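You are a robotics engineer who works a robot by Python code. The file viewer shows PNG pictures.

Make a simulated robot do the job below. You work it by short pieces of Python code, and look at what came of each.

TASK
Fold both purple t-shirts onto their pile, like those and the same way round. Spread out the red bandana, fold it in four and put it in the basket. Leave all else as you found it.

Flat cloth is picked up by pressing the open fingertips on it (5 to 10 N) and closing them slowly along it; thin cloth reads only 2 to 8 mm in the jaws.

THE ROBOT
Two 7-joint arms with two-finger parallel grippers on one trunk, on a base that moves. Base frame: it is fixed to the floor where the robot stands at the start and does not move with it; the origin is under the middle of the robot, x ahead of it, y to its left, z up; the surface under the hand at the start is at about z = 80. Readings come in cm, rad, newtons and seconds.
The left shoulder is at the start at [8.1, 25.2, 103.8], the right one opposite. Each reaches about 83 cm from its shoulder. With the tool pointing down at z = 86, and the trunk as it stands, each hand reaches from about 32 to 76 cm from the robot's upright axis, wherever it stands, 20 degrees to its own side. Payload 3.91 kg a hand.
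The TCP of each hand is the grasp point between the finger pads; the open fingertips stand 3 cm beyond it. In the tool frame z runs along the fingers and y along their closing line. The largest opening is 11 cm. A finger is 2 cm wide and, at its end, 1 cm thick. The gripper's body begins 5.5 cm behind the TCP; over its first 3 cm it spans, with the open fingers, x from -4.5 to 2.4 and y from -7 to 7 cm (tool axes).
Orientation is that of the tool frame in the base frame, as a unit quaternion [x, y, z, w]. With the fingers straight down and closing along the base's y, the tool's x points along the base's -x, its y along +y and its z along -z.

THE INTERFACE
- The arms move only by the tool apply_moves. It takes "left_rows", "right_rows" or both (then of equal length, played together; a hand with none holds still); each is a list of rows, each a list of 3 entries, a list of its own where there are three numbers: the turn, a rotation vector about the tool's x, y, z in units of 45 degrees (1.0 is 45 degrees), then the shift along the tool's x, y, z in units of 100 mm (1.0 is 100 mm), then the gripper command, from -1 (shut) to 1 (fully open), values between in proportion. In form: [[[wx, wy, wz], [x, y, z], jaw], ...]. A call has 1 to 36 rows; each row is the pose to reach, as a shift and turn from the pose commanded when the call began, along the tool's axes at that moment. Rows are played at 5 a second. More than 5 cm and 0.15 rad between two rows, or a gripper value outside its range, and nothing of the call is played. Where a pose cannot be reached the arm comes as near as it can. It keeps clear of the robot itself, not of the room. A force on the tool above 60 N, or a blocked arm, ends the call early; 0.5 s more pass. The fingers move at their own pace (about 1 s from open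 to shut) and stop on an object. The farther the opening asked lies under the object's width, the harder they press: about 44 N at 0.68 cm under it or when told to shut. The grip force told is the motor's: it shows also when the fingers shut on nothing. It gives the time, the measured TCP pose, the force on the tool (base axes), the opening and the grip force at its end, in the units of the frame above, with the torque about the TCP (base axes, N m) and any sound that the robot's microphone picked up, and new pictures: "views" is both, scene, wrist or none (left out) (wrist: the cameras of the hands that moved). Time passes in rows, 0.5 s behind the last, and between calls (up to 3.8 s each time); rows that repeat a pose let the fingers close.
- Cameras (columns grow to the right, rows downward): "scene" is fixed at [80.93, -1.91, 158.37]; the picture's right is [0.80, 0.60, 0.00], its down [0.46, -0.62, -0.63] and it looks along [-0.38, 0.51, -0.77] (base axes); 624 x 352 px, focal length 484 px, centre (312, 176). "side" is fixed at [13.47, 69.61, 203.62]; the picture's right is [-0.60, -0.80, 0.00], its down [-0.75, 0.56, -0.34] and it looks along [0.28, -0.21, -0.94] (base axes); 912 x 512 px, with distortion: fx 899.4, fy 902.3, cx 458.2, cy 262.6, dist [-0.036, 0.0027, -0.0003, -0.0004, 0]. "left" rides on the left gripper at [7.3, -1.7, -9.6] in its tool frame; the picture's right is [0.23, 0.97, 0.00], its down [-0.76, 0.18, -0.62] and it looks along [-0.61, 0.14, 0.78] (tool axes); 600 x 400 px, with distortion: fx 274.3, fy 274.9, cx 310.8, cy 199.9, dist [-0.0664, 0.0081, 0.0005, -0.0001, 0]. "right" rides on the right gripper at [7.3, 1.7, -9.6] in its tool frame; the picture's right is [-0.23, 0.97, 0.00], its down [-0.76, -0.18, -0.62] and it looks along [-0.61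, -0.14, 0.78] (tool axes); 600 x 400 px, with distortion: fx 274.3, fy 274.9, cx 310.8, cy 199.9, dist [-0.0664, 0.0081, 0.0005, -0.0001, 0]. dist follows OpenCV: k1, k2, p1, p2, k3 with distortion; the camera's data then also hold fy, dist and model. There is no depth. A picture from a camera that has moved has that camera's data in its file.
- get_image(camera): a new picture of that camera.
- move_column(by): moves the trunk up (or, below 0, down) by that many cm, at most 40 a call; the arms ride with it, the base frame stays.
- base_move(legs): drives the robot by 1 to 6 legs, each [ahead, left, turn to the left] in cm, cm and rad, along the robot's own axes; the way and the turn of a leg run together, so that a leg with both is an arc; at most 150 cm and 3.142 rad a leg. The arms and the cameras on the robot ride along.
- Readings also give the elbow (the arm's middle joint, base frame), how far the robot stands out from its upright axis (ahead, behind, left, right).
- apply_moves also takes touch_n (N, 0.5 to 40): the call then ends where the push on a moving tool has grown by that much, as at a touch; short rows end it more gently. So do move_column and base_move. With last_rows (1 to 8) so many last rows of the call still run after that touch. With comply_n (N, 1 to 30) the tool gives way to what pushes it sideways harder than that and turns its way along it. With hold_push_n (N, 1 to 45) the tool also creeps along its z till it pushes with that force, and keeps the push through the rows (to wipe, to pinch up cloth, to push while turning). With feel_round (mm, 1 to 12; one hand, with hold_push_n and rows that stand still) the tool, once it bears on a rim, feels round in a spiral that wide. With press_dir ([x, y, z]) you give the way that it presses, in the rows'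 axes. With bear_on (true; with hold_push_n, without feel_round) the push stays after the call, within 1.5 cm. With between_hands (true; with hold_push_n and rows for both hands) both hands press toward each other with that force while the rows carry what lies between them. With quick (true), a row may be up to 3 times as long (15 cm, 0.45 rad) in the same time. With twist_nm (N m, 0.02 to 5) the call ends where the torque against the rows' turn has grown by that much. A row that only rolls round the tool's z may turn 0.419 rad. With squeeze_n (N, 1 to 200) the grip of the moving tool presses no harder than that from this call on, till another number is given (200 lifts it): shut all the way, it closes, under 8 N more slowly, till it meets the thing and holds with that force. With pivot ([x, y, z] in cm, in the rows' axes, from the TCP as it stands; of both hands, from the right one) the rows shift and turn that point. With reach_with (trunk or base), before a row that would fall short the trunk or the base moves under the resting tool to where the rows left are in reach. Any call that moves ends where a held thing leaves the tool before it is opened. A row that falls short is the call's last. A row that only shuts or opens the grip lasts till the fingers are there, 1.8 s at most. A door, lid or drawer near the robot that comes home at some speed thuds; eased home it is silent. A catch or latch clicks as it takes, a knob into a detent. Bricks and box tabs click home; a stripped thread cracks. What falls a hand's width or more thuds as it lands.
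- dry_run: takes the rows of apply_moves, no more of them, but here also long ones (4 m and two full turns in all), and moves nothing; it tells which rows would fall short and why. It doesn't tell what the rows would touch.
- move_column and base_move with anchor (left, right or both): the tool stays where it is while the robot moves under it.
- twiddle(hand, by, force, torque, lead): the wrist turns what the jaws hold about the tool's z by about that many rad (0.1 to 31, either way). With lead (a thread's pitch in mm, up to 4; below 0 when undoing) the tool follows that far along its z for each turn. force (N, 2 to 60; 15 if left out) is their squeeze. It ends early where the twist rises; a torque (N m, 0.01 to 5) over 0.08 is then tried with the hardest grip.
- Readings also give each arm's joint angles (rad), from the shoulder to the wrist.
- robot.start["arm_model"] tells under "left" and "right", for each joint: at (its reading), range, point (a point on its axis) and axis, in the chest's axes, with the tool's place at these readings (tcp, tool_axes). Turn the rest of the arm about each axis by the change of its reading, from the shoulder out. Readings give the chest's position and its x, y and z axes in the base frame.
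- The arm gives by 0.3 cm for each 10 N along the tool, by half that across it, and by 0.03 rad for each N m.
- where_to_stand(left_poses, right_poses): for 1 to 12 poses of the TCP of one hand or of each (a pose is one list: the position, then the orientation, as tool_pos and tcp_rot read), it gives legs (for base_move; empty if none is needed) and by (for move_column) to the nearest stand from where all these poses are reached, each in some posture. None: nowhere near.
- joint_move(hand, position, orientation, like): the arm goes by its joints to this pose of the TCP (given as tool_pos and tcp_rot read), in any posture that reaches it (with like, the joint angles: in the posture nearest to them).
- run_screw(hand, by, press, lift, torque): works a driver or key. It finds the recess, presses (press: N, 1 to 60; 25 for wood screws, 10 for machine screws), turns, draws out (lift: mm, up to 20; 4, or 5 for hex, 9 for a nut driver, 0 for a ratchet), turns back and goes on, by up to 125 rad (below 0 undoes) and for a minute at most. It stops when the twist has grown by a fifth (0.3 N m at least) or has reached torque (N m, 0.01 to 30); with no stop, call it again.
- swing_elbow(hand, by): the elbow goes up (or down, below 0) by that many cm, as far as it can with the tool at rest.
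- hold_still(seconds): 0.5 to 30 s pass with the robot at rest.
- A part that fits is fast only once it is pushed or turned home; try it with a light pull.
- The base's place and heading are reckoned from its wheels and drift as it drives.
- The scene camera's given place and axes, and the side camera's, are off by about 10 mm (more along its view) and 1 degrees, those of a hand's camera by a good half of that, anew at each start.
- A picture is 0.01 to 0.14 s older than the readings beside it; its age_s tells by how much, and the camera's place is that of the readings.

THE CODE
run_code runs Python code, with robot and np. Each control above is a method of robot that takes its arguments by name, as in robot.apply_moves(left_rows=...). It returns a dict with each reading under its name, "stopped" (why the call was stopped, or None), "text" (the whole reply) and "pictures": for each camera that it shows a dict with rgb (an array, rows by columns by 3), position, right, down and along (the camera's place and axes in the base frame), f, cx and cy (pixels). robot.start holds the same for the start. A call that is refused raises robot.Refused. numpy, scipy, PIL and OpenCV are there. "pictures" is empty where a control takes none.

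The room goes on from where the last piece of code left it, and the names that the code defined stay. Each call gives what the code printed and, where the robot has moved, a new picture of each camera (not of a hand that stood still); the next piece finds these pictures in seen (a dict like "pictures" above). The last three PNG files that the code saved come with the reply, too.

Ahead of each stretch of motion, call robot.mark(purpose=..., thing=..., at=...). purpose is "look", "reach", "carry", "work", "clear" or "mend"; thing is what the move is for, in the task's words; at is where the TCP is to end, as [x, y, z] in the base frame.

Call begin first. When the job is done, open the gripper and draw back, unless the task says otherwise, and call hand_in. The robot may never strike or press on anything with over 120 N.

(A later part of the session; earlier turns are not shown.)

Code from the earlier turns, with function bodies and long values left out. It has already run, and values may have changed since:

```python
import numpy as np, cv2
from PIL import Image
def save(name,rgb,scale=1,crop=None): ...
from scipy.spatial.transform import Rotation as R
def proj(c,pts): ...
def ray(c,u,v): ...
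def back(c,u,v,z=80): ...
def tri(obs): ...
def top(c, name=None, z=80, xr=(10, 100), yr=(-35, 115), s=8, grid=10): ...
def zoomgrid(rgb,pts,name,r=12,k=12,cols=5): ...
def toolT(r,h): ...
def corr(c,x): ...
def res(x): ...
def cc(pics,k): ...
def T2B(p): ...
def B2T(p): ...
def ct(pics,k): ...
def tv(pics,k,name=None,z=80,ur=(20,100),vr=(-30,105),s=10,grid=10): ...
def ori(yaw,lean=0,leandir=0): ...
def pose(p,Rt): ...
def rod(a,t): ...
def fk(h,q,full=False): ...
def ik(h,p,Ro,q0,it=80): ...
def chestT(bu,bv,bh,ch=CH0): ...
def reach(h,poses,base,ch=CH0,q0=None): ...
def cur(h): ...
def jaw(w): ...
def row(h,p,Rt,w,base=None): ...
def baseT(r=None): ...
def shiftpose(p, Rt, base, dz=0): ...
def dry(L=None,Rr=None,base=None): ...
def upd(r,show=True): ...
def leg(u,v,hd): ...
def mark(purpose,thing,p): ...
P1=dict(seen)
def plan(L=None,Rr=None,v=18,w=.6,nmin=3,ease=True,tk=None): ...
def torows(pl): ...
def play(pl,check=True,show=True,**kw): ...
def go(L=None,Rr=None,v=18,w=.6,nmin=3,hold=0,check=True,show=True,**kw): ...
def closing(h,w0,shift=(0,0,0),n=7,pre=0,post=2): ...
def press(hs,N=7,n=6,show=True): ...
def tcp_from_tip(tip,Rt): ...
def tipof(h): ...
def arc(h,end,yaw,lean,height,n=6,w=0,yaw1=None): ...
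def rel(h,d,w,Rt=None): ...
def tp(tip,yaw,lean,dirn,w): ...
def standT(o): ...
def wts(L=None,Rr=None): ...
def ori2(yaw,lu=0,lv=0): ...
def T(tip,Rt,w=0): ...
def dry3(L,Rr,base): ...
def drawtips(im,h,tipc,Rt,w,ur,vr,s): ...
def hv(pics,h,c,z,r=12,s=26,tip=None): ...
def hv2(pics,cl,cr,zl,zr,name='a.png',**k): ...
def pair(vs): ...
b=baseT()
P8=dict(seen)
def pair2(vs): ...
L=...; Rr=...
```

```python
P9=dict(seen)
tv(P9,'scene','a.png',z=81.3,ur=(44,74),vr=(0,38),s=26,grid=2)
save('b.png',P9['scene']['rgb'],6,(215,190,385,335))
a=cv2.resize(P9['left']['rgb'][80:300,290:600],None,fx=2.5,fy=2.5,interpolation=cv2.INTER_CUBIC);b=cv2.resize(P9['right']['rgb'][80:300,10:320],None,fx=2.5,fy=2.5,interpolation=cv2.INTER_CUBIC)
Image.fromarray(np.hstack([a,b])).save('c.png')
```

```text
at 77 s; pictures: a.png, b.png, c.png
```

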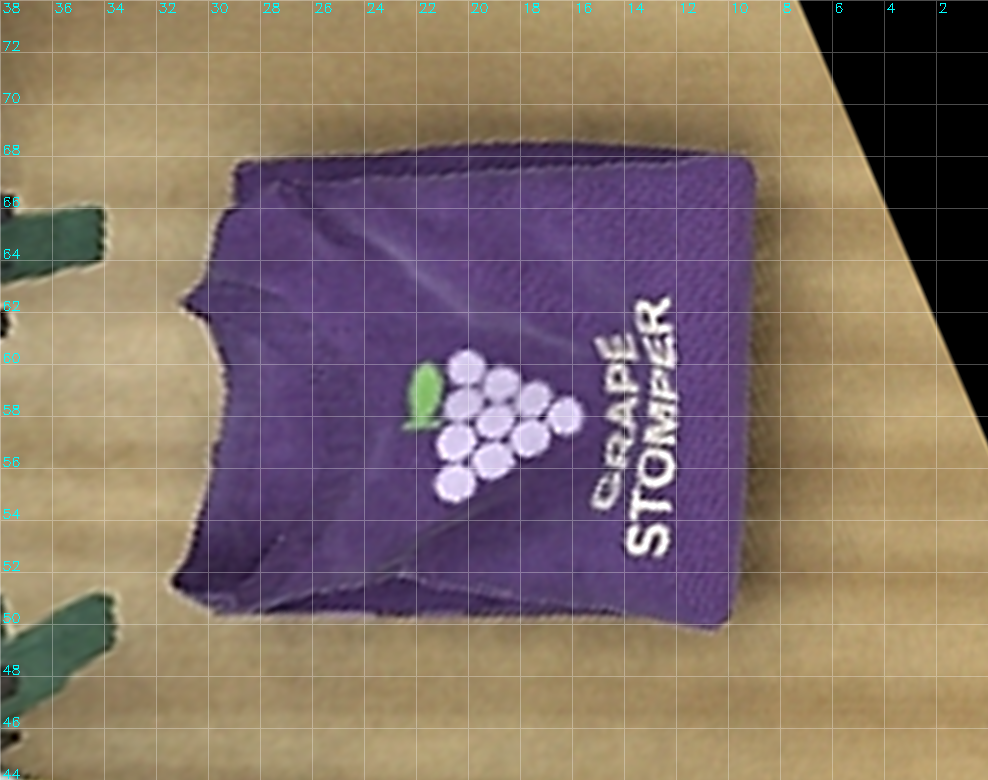

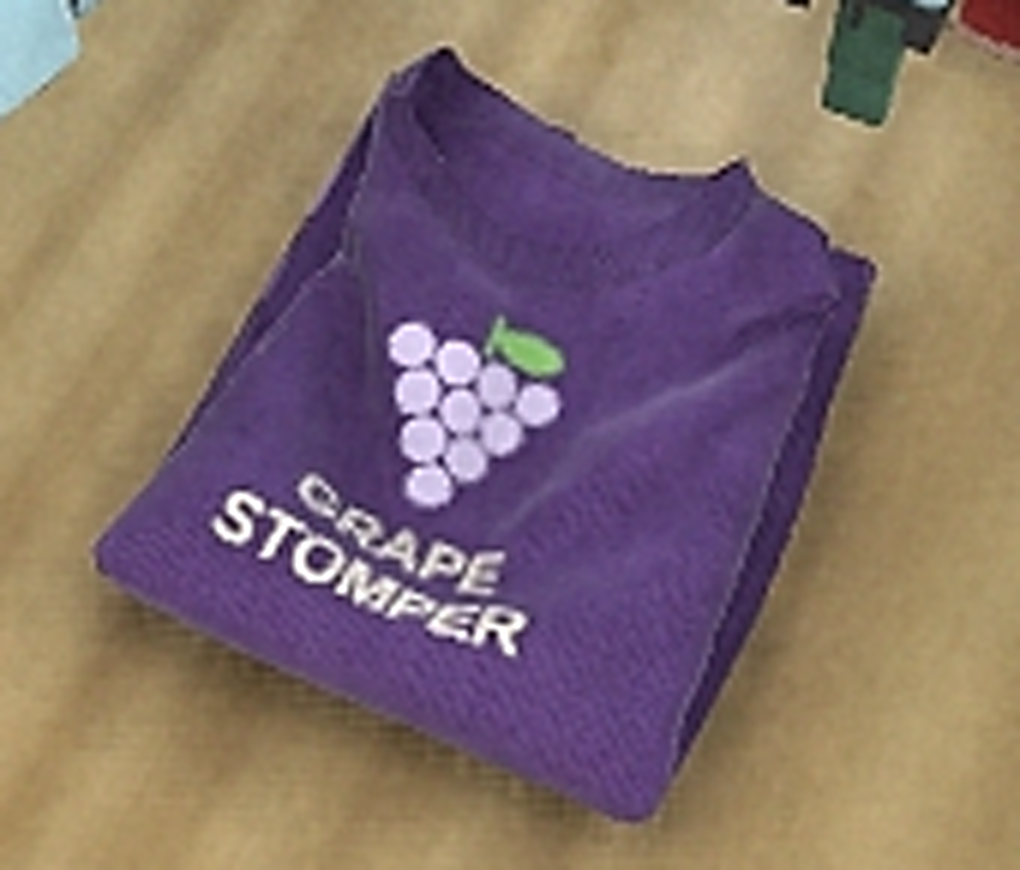

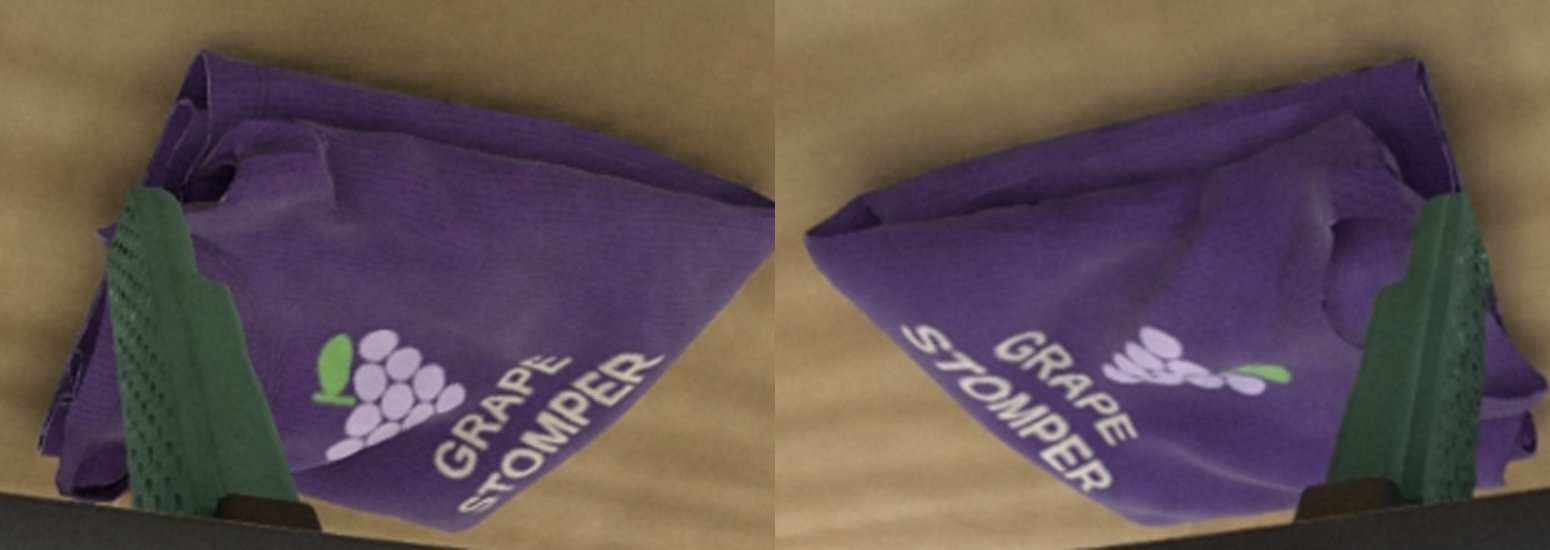

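```python
for al in(20,30):
  for lu in (4,10):
    L=[T((52.3,11,81),ori2(0,-lu,-al)),T((52.3,20,100),ori2(0,-lu,0))]
    Rr=[T((65.7,10.3,81),ori2(180,lu,-al)),T((65.7,19.5,100),ori2(180,lu,0))]
    print(al,lu,wts(L,Rr),wts(L[:1],Rr[:1]))
for base in[(3,3,12),(5,6,10),(8,10,8),(11,12,5),(11,12,10)]:
  for al,lu in((25,4),(32,4)):
    L=[T((46,32,88),ori2(-90)),T((52.3,11,86),ori2(0,-lu,-al)),T((52.3,11,81),ori2(0,-lu,-al)),T((52.3,18,96),ori2(0,-lu,0))]
    Rr=[T((55,10,88),ori2(90)),T((65.7,10.3,86),ori2(179,lu,-al)),T((65.7,10.3,81),ori2(179,lu,-al)),T((65.7,17.3,96),ori2(179,lu,0))]
    print(base,al,dry3(L,Rr,base))
```

```text
20 4 None [5.7, 11.2, -3.6, 10.0]
20 10 None [15.2, 15.9, -3.6, 20.0]
30 4 None [0.9, -3.0, 11.5, 0.0]
30 10 None [15.2, 15.9, -3.6, 20.0]
(3, 3, 12) 25 right hand would fall short: row 4 (row 4: the arm would meet the robot's body; short by 1.4 cm and 0.035 rad; no clear posture reaches the last pose from here; it does with the base 10.0 cm ahead and 0.0 to the left; it does with the tool turned by [0.489, -0.157, -0.035] rad about the base axes; with reach_with the robot looks for a place from which the rows are in reach)
(3, 3, 12) 32 right hand would fall short: row 4 (row 4: the arm would meet the robot's body; short by 1.2 cm and 0.035 rad; no clear posture reaches the last pose from here; it does with the base 10.0 cm ahead and 0.0 to the left; it does with the tool turned by [0.489, -0.157, -0.035] rad about the base axes; with reach_with the robot looks for a place from which the rows are in reach)
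(5, 6, 10) 25 every row is in reach
(5, 6, 10) 32 every row is in reach
(8, 10, 8) 25 every row is in reach
(8, 10, 8) 32 left hand would fall short: row 2, 3 (row 2: the arm would meet the robot's body; short by 1.8 cm and 0.122 rad; the last pose is in reach with the trunk moved by 20.0 cm; with reach_with the robot looks for a place from which the rows are in reach)
(11, 12, 5) 25 every row is in reach
(11, 12, 5) 32 left hand would fall short: row 2, 3 (row 2: the arm would meet the robot's body; short by 2.0 cm and 0.14 rad; no clear posture reaches the last pose from here; it does with the base -7.1 cm ahead and 7.1 to the left and the trunk moved by 15.0; with reach_with the robot looks for a place from which the rows are in reach)
(11, 12, 10) 25 left hand would fall short: row 2, 3 (row 2: the arm would meet the robot's body; short by 1.3 cm and 0.087 rad; the last pose is in reach with the trunk moved by 20.0 cm; with reach_with the robot looks for a place from which the rows are in reach)
(11, 12, 10) 32 left hand would fall short: row 2, 3, 4 (row 2: the arm would meet the robot's body; short by 4.8 cm and 0.332 rad; the last pose is in reach with the trunk moved by 20.0 cm; with reach_with the robot looks for a place from which the rows are in reach)
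at 77 s; pictures: scene, side
```

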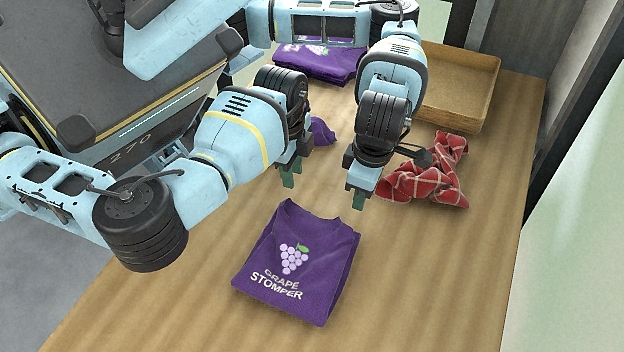

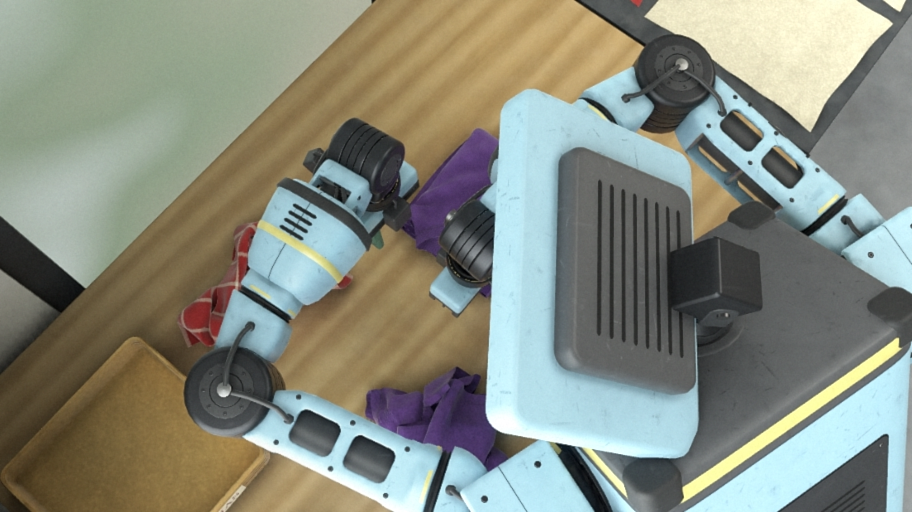

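```python
mark('reach','folded edge of the purple t-shirt',(59,9,85))
r=upd(robot.base_move(legs=[leg(5,6.5,10)]))
L=[T((51,29,86.5),ori2(-100,-1,-5),3.5),T((51,20,86.5),ori2(-50,-3,-15),4),T((52.5,11,84.6),ori2(0,-4,-30),4.4)]
Rr=[T((48,9,86.5),ori2(80,0,-5),3.5),T((62,7,86.5),ori2(130,3,-15),4),T((65.7,10.3,84.8),ori2(179,4,-30),4.4)]
r=go(L,Rr,w=.7)
```

```text
t=79.5 stopped=None base=[4.8, 6.7, 9.0]
 left: [51.13, 31.68, 88.91] w=2.9 gf=0.1 F=[-0.2, -0.4, 0.0] q=[2.17, 0.7, -1.46, 1.82, 1.68, -1.68, -1.68]
 right: [38.87, 24.98, 89.35] w=2.9 gf=0.1 F=[-0.3, -0.1, -0.2] q=[2.3, -0.13, -1.54, 1.7, 1.64, -1.56, 1.49]
t=84.1 stopped=None base=[4.8, 6.7, 9.0]
 left: [52.29, 9.59, 87.16] w=4.42 gf=0.1 F=[-0.5, 0.5, 0.3] q=[2.38, -0.19, -1.82, 1.36, 1.66, -1.83, 1.31]
 right: [65.99, 8.96, 87.37] w=4.42 gf=0.0 F=[0.1, -0.5, -0.5] q=[1.99, 0.48, -1.29, 1.37, 1.72, -1.33, -2.14]
  > left joints allow a turn about the tool's z of: [4.189, -0.175]
  > right joints allow a turn about the tool's z of: [5.236, -0.873]
at 84 s; pictures: scene, right, left, side
```

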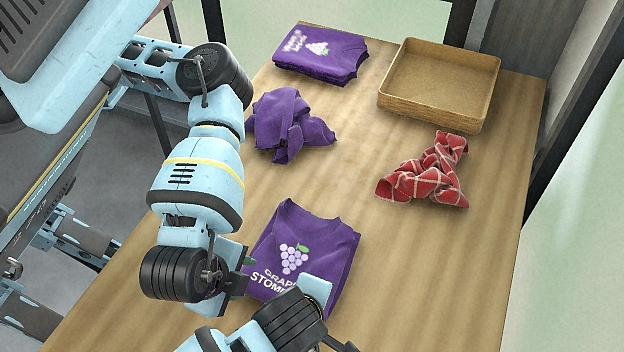

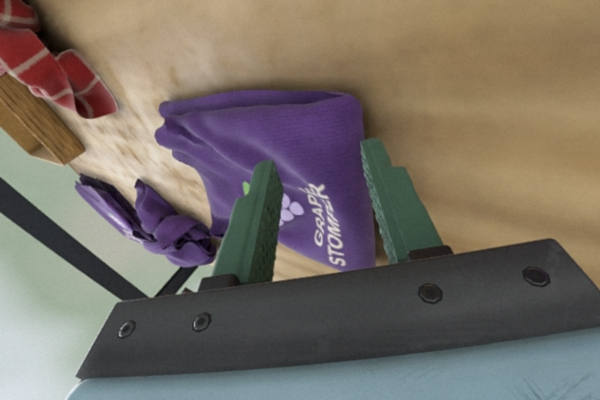

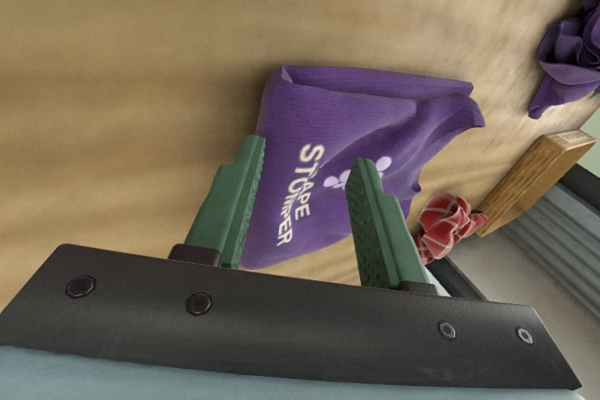

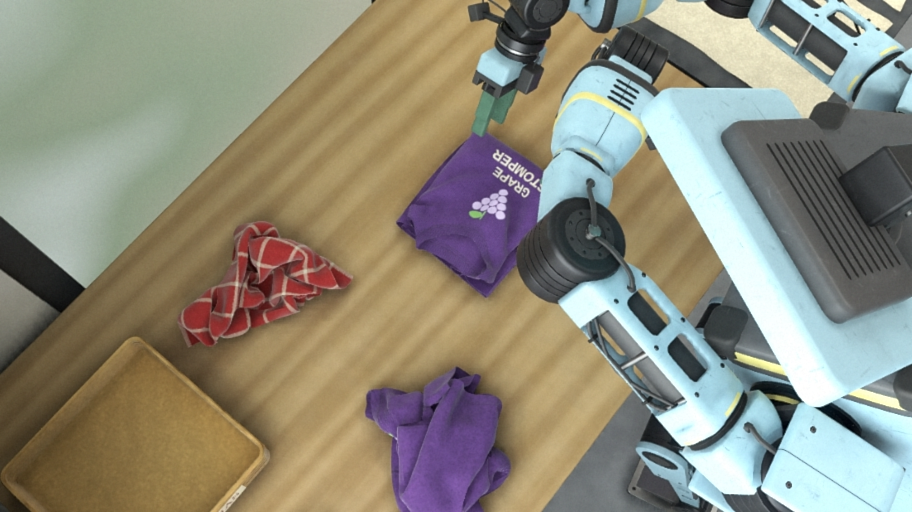

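```python
P10=dict(seen)
hv2(P10,(56,15),(62,15),81.0,81.3,'a.png',r=12,s=26)
Lc=ct(P10,'left');Rc=ct(P10,'right')
print('spine near corner',tri([(Lc,283,67),(Rc,372,268)]))
print('S of STOMPER',tri([(Lc,311,153),(Rc,336,262)]))
print('grape tip',tri([(Lc,331,182),(Rc,297,208)]),tri([(Lc,331,182),(ct(P10,'side'),503,193)]))
```

```text
spine near corner (array([49.27613858, 10.9381635 , 80.49103407]), [np.float64(0.025698166271297423), np.float64(0.02569816627130095)])
S of STOMPER (array([53.27869416, 12.65718129, 83.00418131]), [np.float64(0.30395533913154615), np.float64(0.3039553391315564)])
grape tip (array([57.65849194, 16.44440772, 81.42964129]), [np.float64(0.23364372236490588), np.float64(0.23364372236490938)]) (array([57.88323452, 16.14547056, 81.37026546]), [np.float64(0.2867148385882743), np.float64(0.2867148385882571)])
at 84 s; pictures: a.png
```

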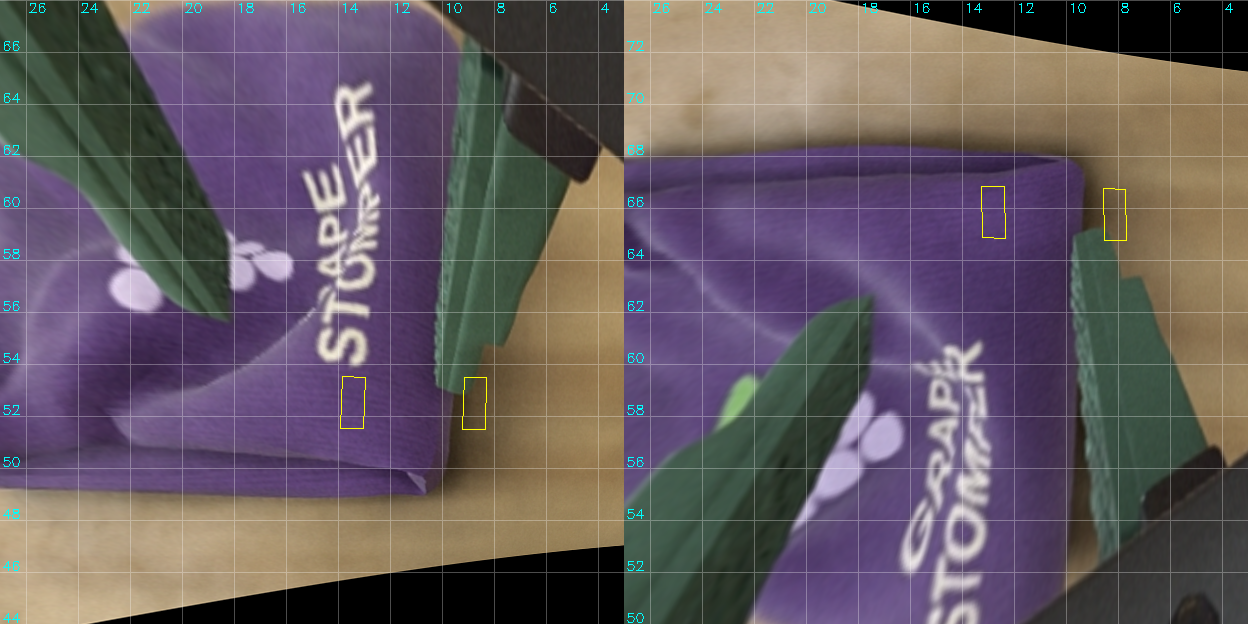

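```python
def scoopclose(h,w0,sg,wend=1.2,adv=(0,0,0),n=9,post=3):
    """close with the finger on the sg*y side of the tool standing still"""
    p,Rt=cur(h);y=Rt.apply([0,sg,0]);f=[]
    for i in range(1,n+1):
        w=w0*(1-i/n);k=(w0-max(w,wend))/2
        f.append((p+y*k+np.array(adv,float)*i/n,Rt,w))
    return f+[f[-1]]*post
go(L=[T((52.3,10.6,83.4),ori2(0,-4,-30),5),T((52.2,11.0,81.9),ori2(0,-4,-30),5)],Rr=[T((65.7,10.1,83.7),ori2(179,4,-30),5),T((65.8,10.6,82.3),ori2(179,4,-30),5)],v=7,show=False)
r=press(['left','right'],3,5)
print(tipof('left'),tipof('right'))
```

```text
t=86.7 stopped=None base=[4.8, 6.7, 9.0]
 left: [52.05, 9.76, 84.04] w=5.02 gf=0.0 F=[0.1, 0.2, 0.0] q=[2.33, -0.19, -1.86, 1.37, 1.62, -1.79, 1.34]
 right: [65.97, 9.37, 84.37] w=5.02 gf=0.1 F=[-0.2, -0.7, -0.4] q=[1.94, 0.46, -1.31, 1.35, 1.69, -1.29, -2.17]
  > left joints allow a turn about the tool's z of: [4.189, -1.571]
  > right joints allow a turn about the tool's z of: [5.236, -0.698]
[52.25939282 11.25161755 81.44553113] [65.75179031 10.87337124 81.78091157]
at 87 s; pictures: scene, right, left, side
```

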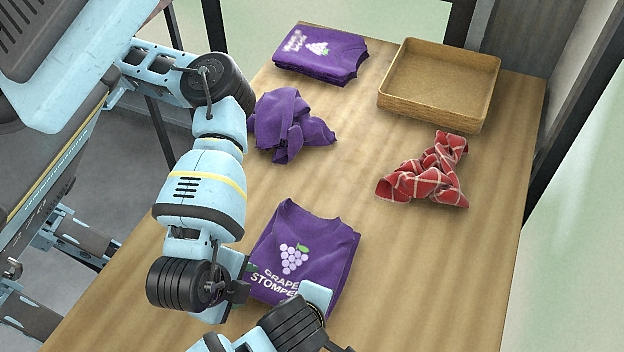

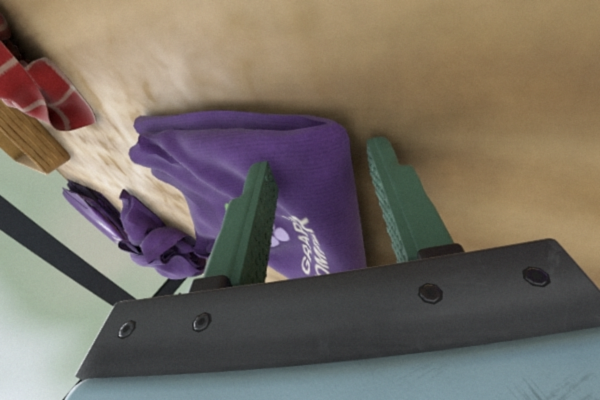

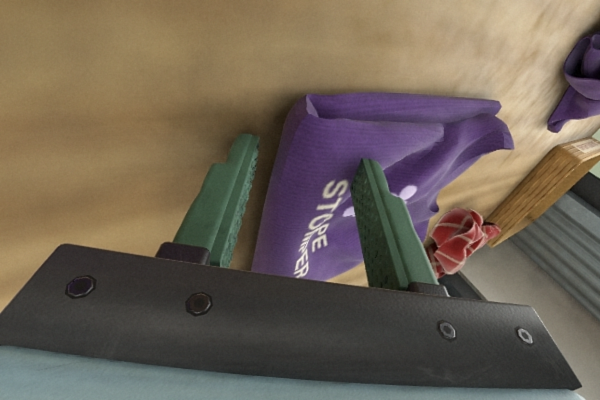

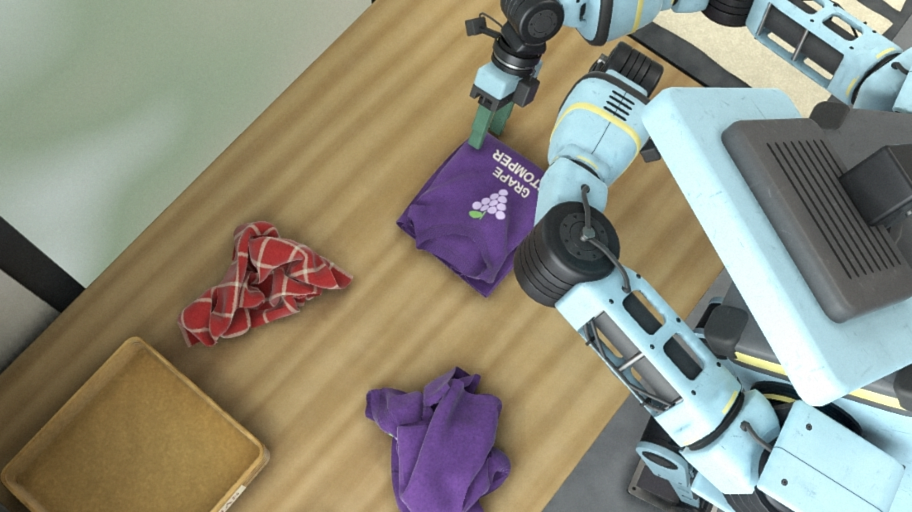

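```python
r=press(['left','right'],4,5)
print(tipof('left'),tipof('right'))
for h in('left','right'): print(h,cur(h)[1].apply([0,1,0]))
if min(B2T(r[h+'_force'])[2] for h in('left','right'))>1.5:
    pl={}
    for h,sg in(('left',-1),('right',1)):
        p,Rt=cur(h)
        pre=[(p+np.array([0,.4,.1]),Rt,5),(p+np.array([0,.9,.1]),Rt,5)]
        f=scoopclose(h,5,sg,1.3,(0,.6,0));pl[h]=pre+[(a+np.array([0,.9,.1]),b,c) for a,b,c in f]
    r=play(pl,check=False)
```

```text
t=87.9 stopped=None base=[4.8, 6.7, 9.0]
 left: [52.06, 9.84, 83.82] w=5.02 gf=0.0 F=[-0.3, -1.1, 3.8] q=[2.32, -0.19, -1.86, 1.38, 1.62, -1.78, 1.34]
 right: [65.97, 9.41, 84.32] w=5.02 gf=0.0 F=[1.0, -2.2, 3.2] q=[1.95, 0.46, -1.31, 1.35, 1.69, -1.29, -2.17]
  > left joints allow a turn about the tool's z of: [4.189, -1.571]
  > right joints allow a turn about the tool's z of: [5.236, -0.698]
[52.26733356 11.32175682 81.21973058] [65.75108246 10.89867918 81.72178976]
left [0.00303045 0.86869405 0.49533974]
right [-0.01535418 -0.86875713 -0.49500029]
t=96.2 stopped=None base=[4.8, 6.7, 9.0]
 left: [51.99, 9.85, 82.93] w=0.82 gf=14.4 F=[0.6, 0.1, 2.9] q=[2.3, -0.2, -1.87, 1.37, 1.6, -1.78, 1.34]
 right: [65.85, 9.48, 83.71] w=0.63 gf=44.6 F=[-0.7, 1.3, 6.6] q=[1.92, 0.46, -1.3, 1.35, 1.68, -1.28, -2.18]
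  > left joints allow a turn about the tool's z of: [4.189, -1.571]
  > right joints allow a turn about the tool's z of: [5.236, -0.698]
at 96 s; pictures: scene, right, left, side
```

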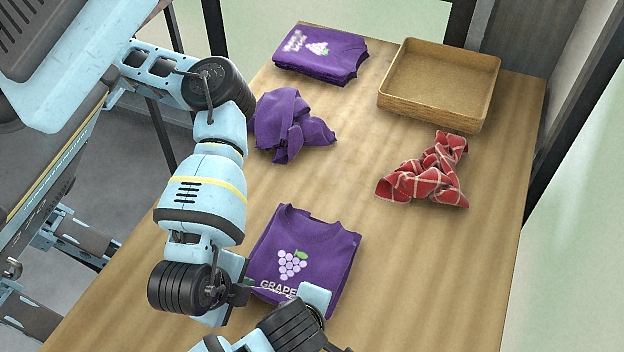

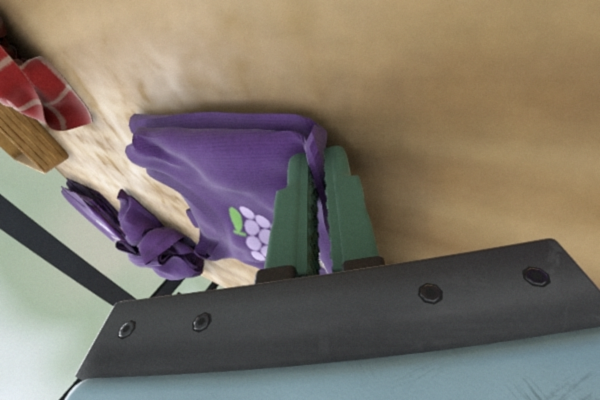

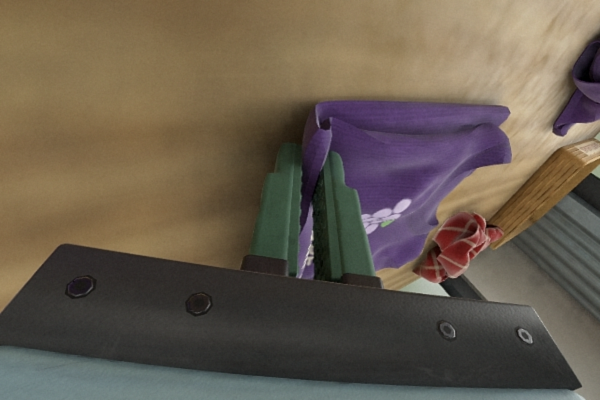

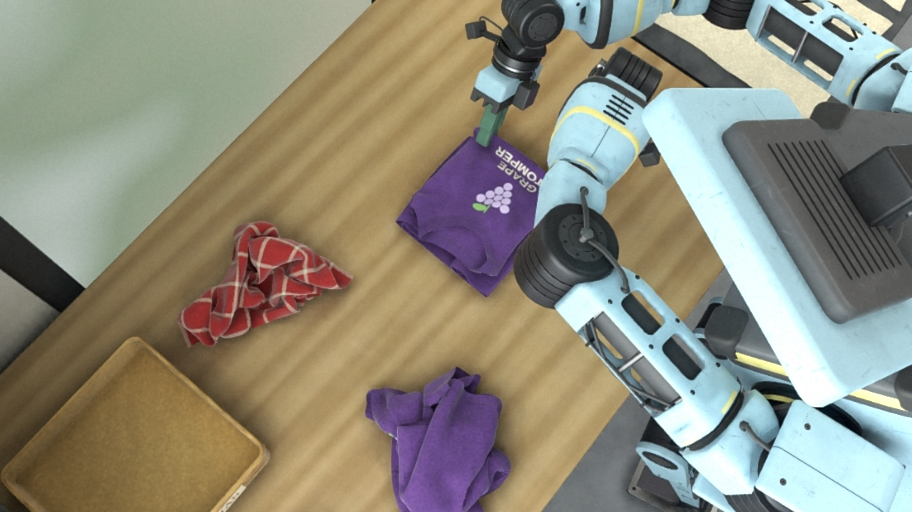

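```python
mark('carry','folded purple t-shirt',(40,78.5,100))
tl,tr=tipof('left'),tipof('right');print(tl,tr)
L=[T(tl+[0,1,3.5],ori2(0,-4,-25)),T(tl+[0,4,10],ori2(0,-4,-10)),T(tl+[0,9,17],ori2(0,-4,0))]
Rr=[T(tr+[0,1,3.3],ori2(179,4,-25)),T(tr+[0,4,9.8],ori2(179,4,-10)),T(tr+[0,9,16.7],ori2(179,4,0))]
r=go(L,Rr,v=11)
r=upd(robot.move_column(by=14));print(r['chest position'],r['chest axes'],r['trunk travel left (down, up)'],r['stands out'])
```

```text
[52.21740703 11.35251894 80.34520552] [65.63855934 11.00385596 81.13205226]
DRY: right hand would fall short: row 10, 11 (row 10: the arm would meet the robot's body; short by 1.8 cm and 0.035 rad; no clear posture reaches the last pose from here; it does with the base 10.0 cm ahead and 0.0 to the left; it does with the tool turned by [0.506, 0.105, -0.035] rad about the base axes; with reach_with the robot looks for a place from which the rows are in reach)
Traceback (most recent call last):
  File "code48", line 6, in <module>
    r=go(L,Rr,v=11)
  File "code15", line 46, in go
    return play(pl,check,show,**kw)
  File "code15", line 35, in play
    print('DRY:',d['text']); raise RuntimeError('not in reach')
                             ^^^^^^^^^^^^^^^^^^^^^^^^^^^^^^^^^^
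RuntimeError: not in reach
at 96 s; pictures: scene, side
```

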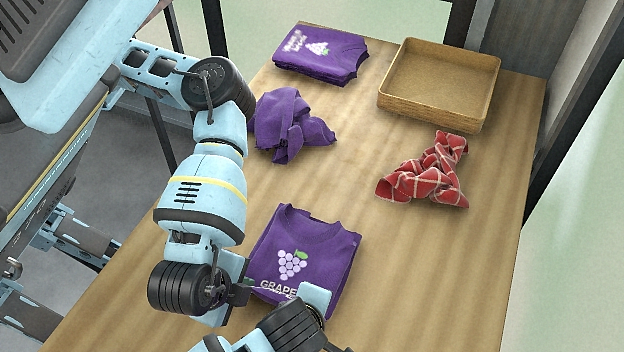

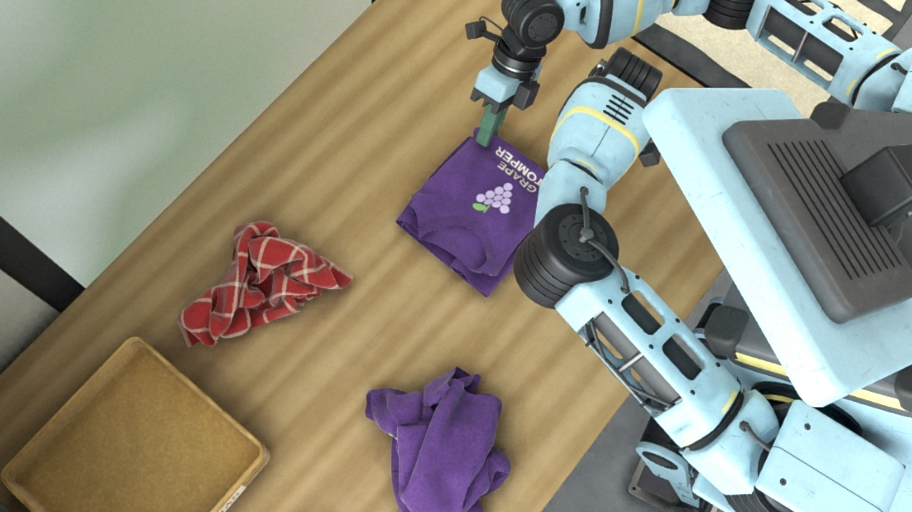

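```python
L=[T(tl+[0,.7,3.5],ori2(0,-4,-25)),T(tl+[0,2,10],ori2(0,-4,-14)),T(tl+[0,3,17],ori2(0,-4,-5))]
Rr=[T(tr+[0,.7,3.3],ori2(179,4,-25)),T(tr+[0,2,9.8],ori2(179,4,-14)),T(tr+[0,3,16.7],ori2(179,4,-5))]
r=go(L,Rr,v=11)
r=upd(robot.move_column(by=14));print(r['chest position'],r['chest axes'],r['trunk travel left (down, up)'],r['stands out'])
```

```text
t=98.6 stopped=None base=[4.8, 6.7, 9.0]
 left: [52.12, 14.15, 100.23] w=0.76 gf=12.8 F=[0.8, -0.2, -0.2] q=[2.49, 0.18, -1.51, 1.57, 1.81, -1.75, 1.25]
 right: [66.02, 13.91, 100.34] w=0.59 gf=44.3 F=[-1.1, 0.1, -0.3] q=[2.37, 0.04, -1.4, 0.83, 1.71, -1.82, -2.12]
  > left joints allow a turn about the tool's z of: [3.665, -1.745]
  > right joints allow a turn about the tool's z of: [5.236, -0.873]
t=101.5 stopped=None base=[4.8, 6.7, 9.0]
 left: [52.07, 14.12, 112.14] w=0.76 gf=12.4 F=[1.4, 0.1, -0.3] q=[2.25, 0.13, -1.27, 1.48, 1.64, -1.97, 1.22]
 right: [65.92, 13.9, 112.43] w=0.59 gf=43.4 F=[-1.1, 0.2, -0.6] q=[2.22, -0.09, -1.08, 0.6, 1.37, -1.97, -2.26]
  > right hand out of reach, approached as far as the arm can: row 1
[7.17, 9.34, 113.85] [[0.8186, 0.3423, -0.4612], [-0.3858, 0.9226, 0.0], [0.4255, 0.1779, 0.8873]] [-39.3, 12.1] [72.0, 29.0, 33.0, 31.0]
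at 102 s; pictures: scene, right, left, side
```

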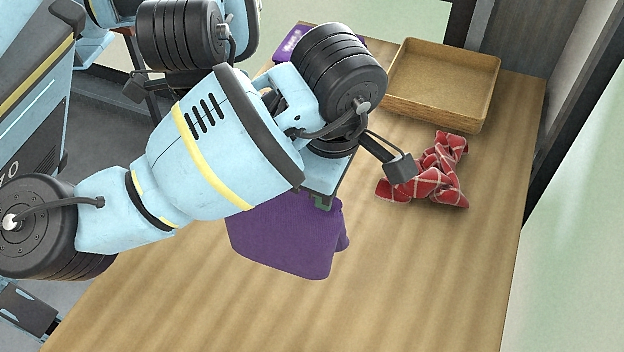

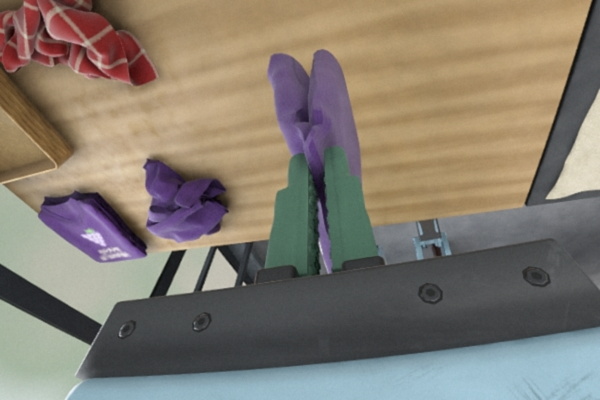

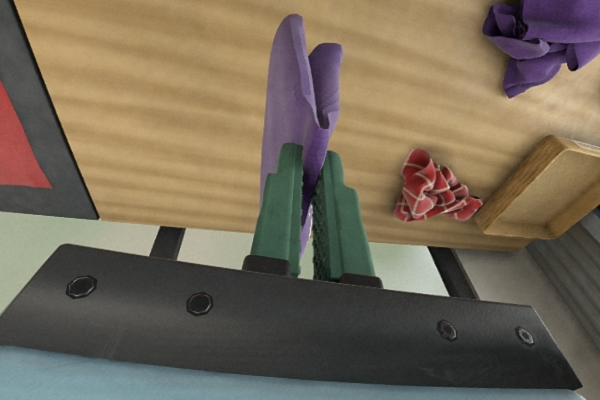

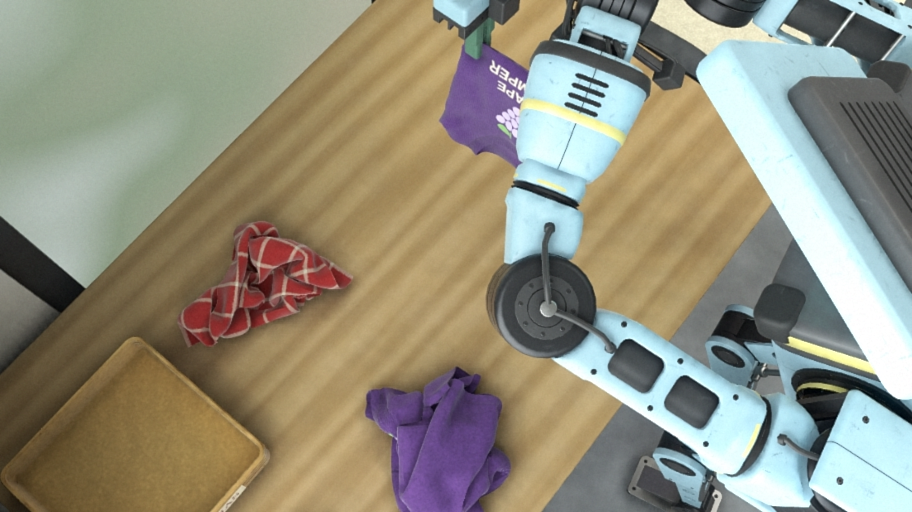

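```python
gap=np.linalg.norm(tipof('left')-tipof('right'));print(gap,tipof('left'),tipof('right'))
def spine(c,yaw,lean,g=None,out=4,w=0):
    """both hands on a line; yaw 0: left hand at +v, wrists lean back toward -u by 'lean'"""
    g=g or gap;Rz=R.from_euler('z',yaw,degrees=True);c=np.array(c,float)
    return (T(c+Rz.apply([0,g/2,-.1]),Rz*R.from_rotvec([0,-np.radians(lean),0])*ori2(-90,0,out),w),T(c+Rz.apply([0,-g/2,.1]),Rz*R.from_rotvec([0,-np.radians(lean),0])*ori2(90,0,-out),w))
def sp(ws): 
    a=[spine(*w) if not isinstance(w,dict) else spine(**w) for w in ws];return [x[0] for x in a],[x[1] for x in a]
B1=(11.9,42.9,30)
L,Rr=sp([((52,78.5,109.5),0,15),((48,78.5,103),0,15),((39,78.5,95),0,25),((29.5,78.5,85),0,30)])
def viaB(f,base): return [(*shiftpose(a[0],a[1],base),a[2]) for a in f]
L0,R0w=sp([((58,17,109.5),60,8),((56,21,109.5),25,12)])
Lx=L0+viaB(L,B1);Rx=R0w+viaB(Rr,B1)
print([a[0].round(1) for a in Lx])
print(robot.dry_run(left_rows=[row('left',*a) for a in Lx],right_rows=[row('right',*a) for a in Rx])['text'])
```

```text
13.426615229488307 [ 52.29097217  14.38919502 109.16055685] [ 65.71205047  14.12962445 109.44564812]
[array([ 51.8,  20.1, 112.4]), array([ 52.5,  27. , 112.3]), array([ 56.8,  32.3, 112.3]), array([ 53. ,  33.8, 105.8]), array([44.2, 37.2, 97.6]), array([35.1, 40.7, 87.5])]
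left hand would fall short: row 6 (row 6: joint 4 at its end (1 is at the shoulder); short by 1.2 cm and 0.017 rad; the last pose is in reach with the trunk moved by 5.0 cm; with reach_with the robot looks for a place from which the rows are in reach)
right hand would fall short: row 6 (row 6: the arm would meet the robot's body; short by 11.6 cm and 0.087 rad; no clear posture reaches the last pose from here; it does with the base 0.0 cm ahead and 10.0 to the left; it does with the tool turned by [0.052, 0.524, 0.035] rad about the base axes; with reach_with the robot looks for a place from which the rows are in reach)
at 102 s; pictures: scene, side
```

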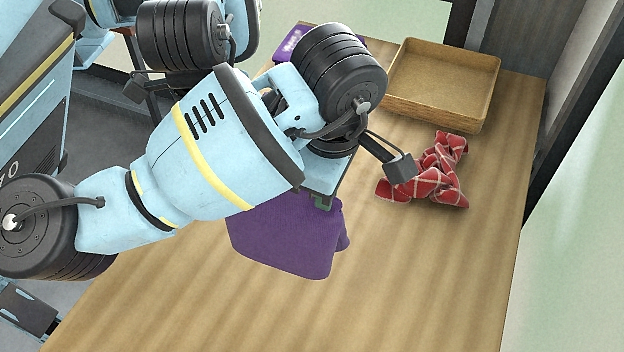

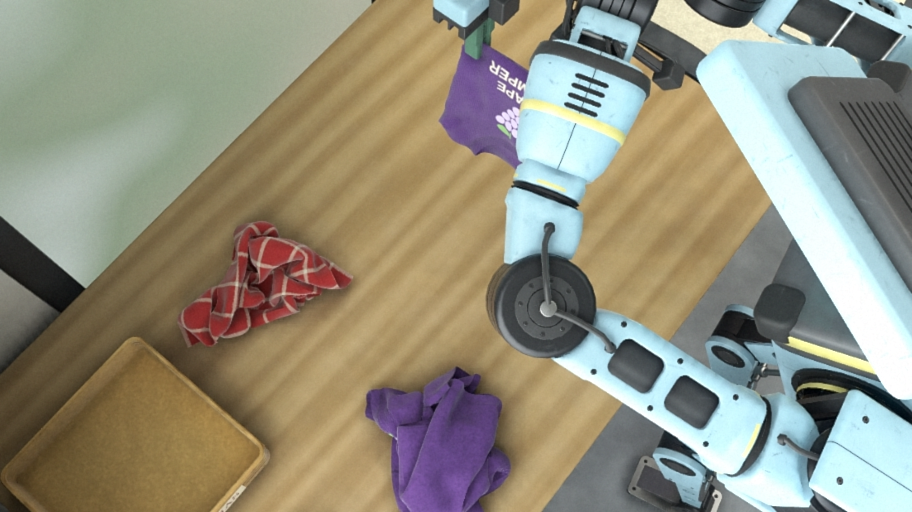

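```python
for lean in(10,25):
    L,Rr=sp([((52,78.5,109.5),0,15),((29.5,78.5,85),0,lean)])
    print('planner',lean,wts(L,Rr))
for B in[(4.4,42.9,60),(8,40,50),(8.8,36.3,46),(6,40,45),(10,42,40)]:
  for lean in(12,25):
    L,Rr=sp([((52,78.5,109.5),0,15),((48,78.5,103),0,15),((39,78.5,95),0,15),((29.5,78.5,85),0,lean)])
    Lx=L0+viaB(L,B);Rx=R0w+viaB(Rr,B)
    print(B,lean,robot.dry_run(left_rows=[row('left',*a) for a in Lx],right_rows=[row('right',*a) for a in Rx])['text'][:330].replace('\n',' | '))
```

```text
planner 10 [12.6, 53.5, 24.0, 10.0]
planner 25 [12.6, 53.5, 24.0, 10.0]
(4.4, 42.9, 60) 12 left hand would fall short: row 3, 4 (row 3: the arm would meet the robot's body; short by 7.9 cm and 0.314 rad; another posture of the arm reaches the last pose; with reach_with the robot looks for a place from which the rows are in reach)
(4.4, 42.9, 60) 25 left hand would fall short: row 3, 4 (row 3: the arm would meet the robot's body; short by 7.9 cm and 0.314 rad; another posture of the arm reaches the last pose; with reach_with the robot looks for a place from which the rows are in reach)
(8, 40, 50) 12 every row is in reach
(8, 40, 50) 25 every row is in reach
(8.8, 36.3, 46) 12 every row is in reach
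(8.8, 36.3, 46) 25 every row is in reach
(6, 40, 45) 12 every row is in reach
(6, 40, 45) 25 every row is in reach
(10, 42, 40) 12 every row is in reach
(10, 42, 40) 25 every row is in reach
at 102 s; pictures: scene, side
```

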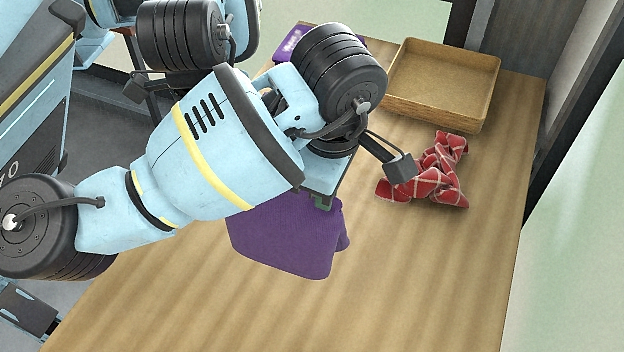

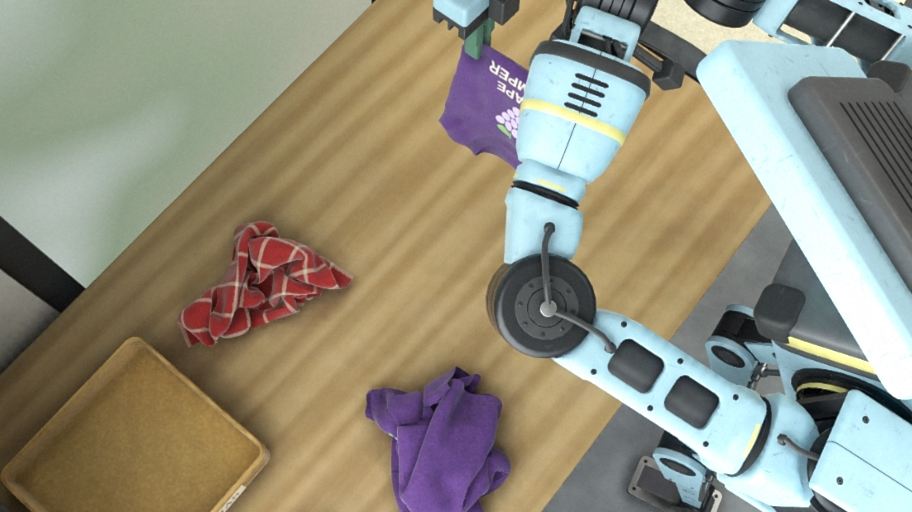

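```python
B1=(9,40,44)
L,Rr=sp([((49.5,78.5,110.5),0,15)])
Lh,Rh=viaB(L,B1),viaB(Rr,B1)
c=(Lh[0][0]+Rh[0][0])/2;print(c)
L0,R0w=sp([((58.5,14,110),50,9),((58,14,110.5),8,13)])
r=go(L0+Lh,R0w+Rh,v=12,w=.6)
r=upd(robot.base_move(legs=[leg(*B1)]))
```

```text
[ 59.4488952   15.48079904 113.39071864]
t=106.7 stopped=None base=[4.8, 6.7, 9.0]
 left: [63.37, 21.14, 113.28] w=0.73 gf=10.5 F=[-0.7, -1.3, -0.1] q=[2.26, 0.26, -1.33, 1.16, 1.67, -1.66, -1.4]
 right: [55.56, 9.83, 113.37] w=0.59 gf=43.9 F=[0.8, 0.7, -0.3] q=[2.48, 0.27, -1.57, 1.56, 1.73, -1.75, 0.47]
  > left joints allow a turn about the tool's z of: [1.571, -4.363]
  > right joints allow a turn about the tool's z of: [2.618, -3.491]
t=109.9 stopped=None base=[9.1, 39.8, 43.0]
 left: [50.06, 84.5, 113.33] w=0.73 gf=11.6 F=[0.4, -2.0, -0.3] q=[2.26, 0.26, -1.32, 1.16, 1.67, -1.66, -1.4]
 right: [49.84, 70.75, 113.5] w=0.59 gf=44.3 F=[0.3, 1.1, -0.2] q=[2.49, 0.27, -1.57, 1.56, 1.73, -1.76, 0.47]
at 110 s; pictures: scene, right, left, side
```

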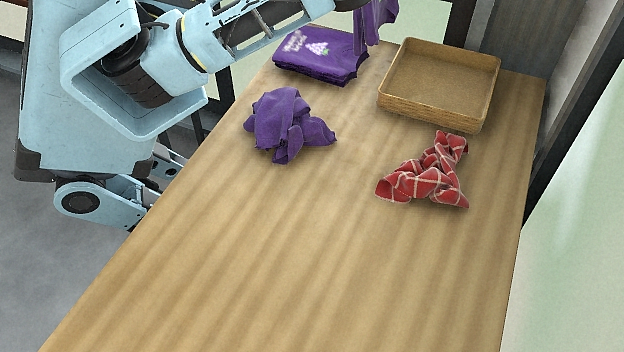

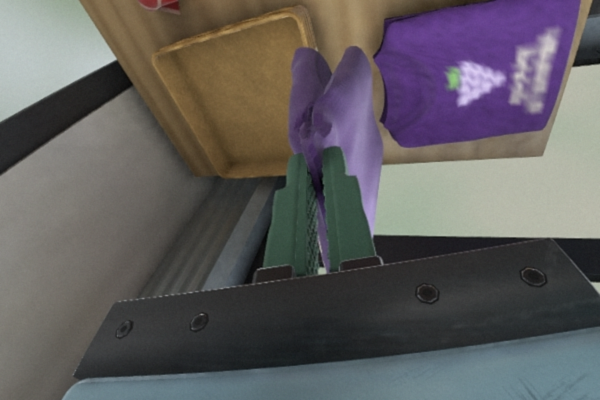

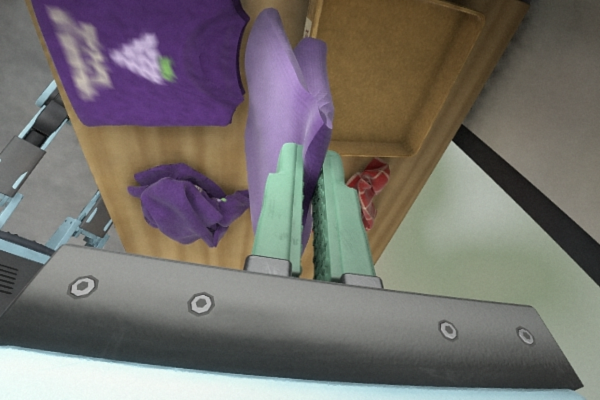

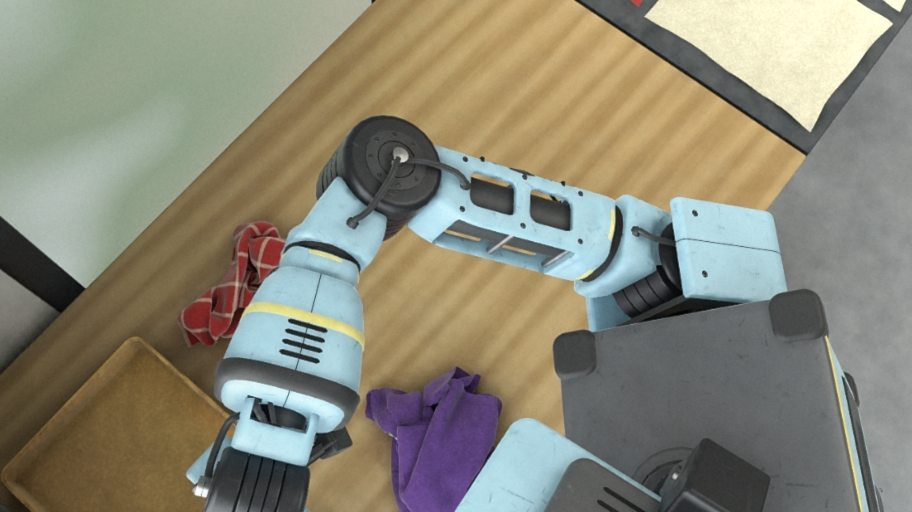

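```python
P11=dict(seen)
a=tv(P11,'left',z=82.7,ur=(24,62),vr=(64,96),s=20,grid=2);b=tv(P11,'right',z=82.7,ur=(24,62),vr=(64,96),s=20,grid=2)
Image.fromarray(np.hstack([a,b])).save('a.png')
Lc=ct(P11,'left');Rc=ct(P11,'right')
print('leaf',tri([(Lc,168,68),(Rc,453,79)]),'tip',tri([(Lc,110,55),(Rc,504,78)]))
print('leaf earlier',tri([(ct(P1,'left'),408,136),(ct(P1,'scene'),325.3,51.3)]))
save('b.png',P11['scene']['rgb'],7,(260,0,420,100))
print(tipof('left'),tipof('right'))
Cs=ct(P11,'scene')
for uv,v in[((356,55),70),((374,45),80)]:
    d=ray(Cs,*uv);print(Cs['position']+d*(v-Cs['position'][1])/d[1])
```

```text
leaf (array([40.52448825, 78.69494732, 83.88294687]), [np.float64(0.0638738590139508), np.float64(0.06387385901395462)]) tip (array([34.4051741 , 79.53238592, 83.49735602]), [np.float64(0.06519205759781936), np.float64(0.0651920575978218)])
leaf earlier (array([40.82520108, 77.52203049, 82.90083351]), [np.float64(0.13288680586592516), np.float64(0.1328868058659295)])
[ 50.82855654  84.27956992 110.43929524] [ 50.61854577  70.94144122 110.60820573]
[51.37600898 70.         89.75744609]
[52.83846247 80.         86.47439795]
at 110 s; pictures: a.png, b.png
```

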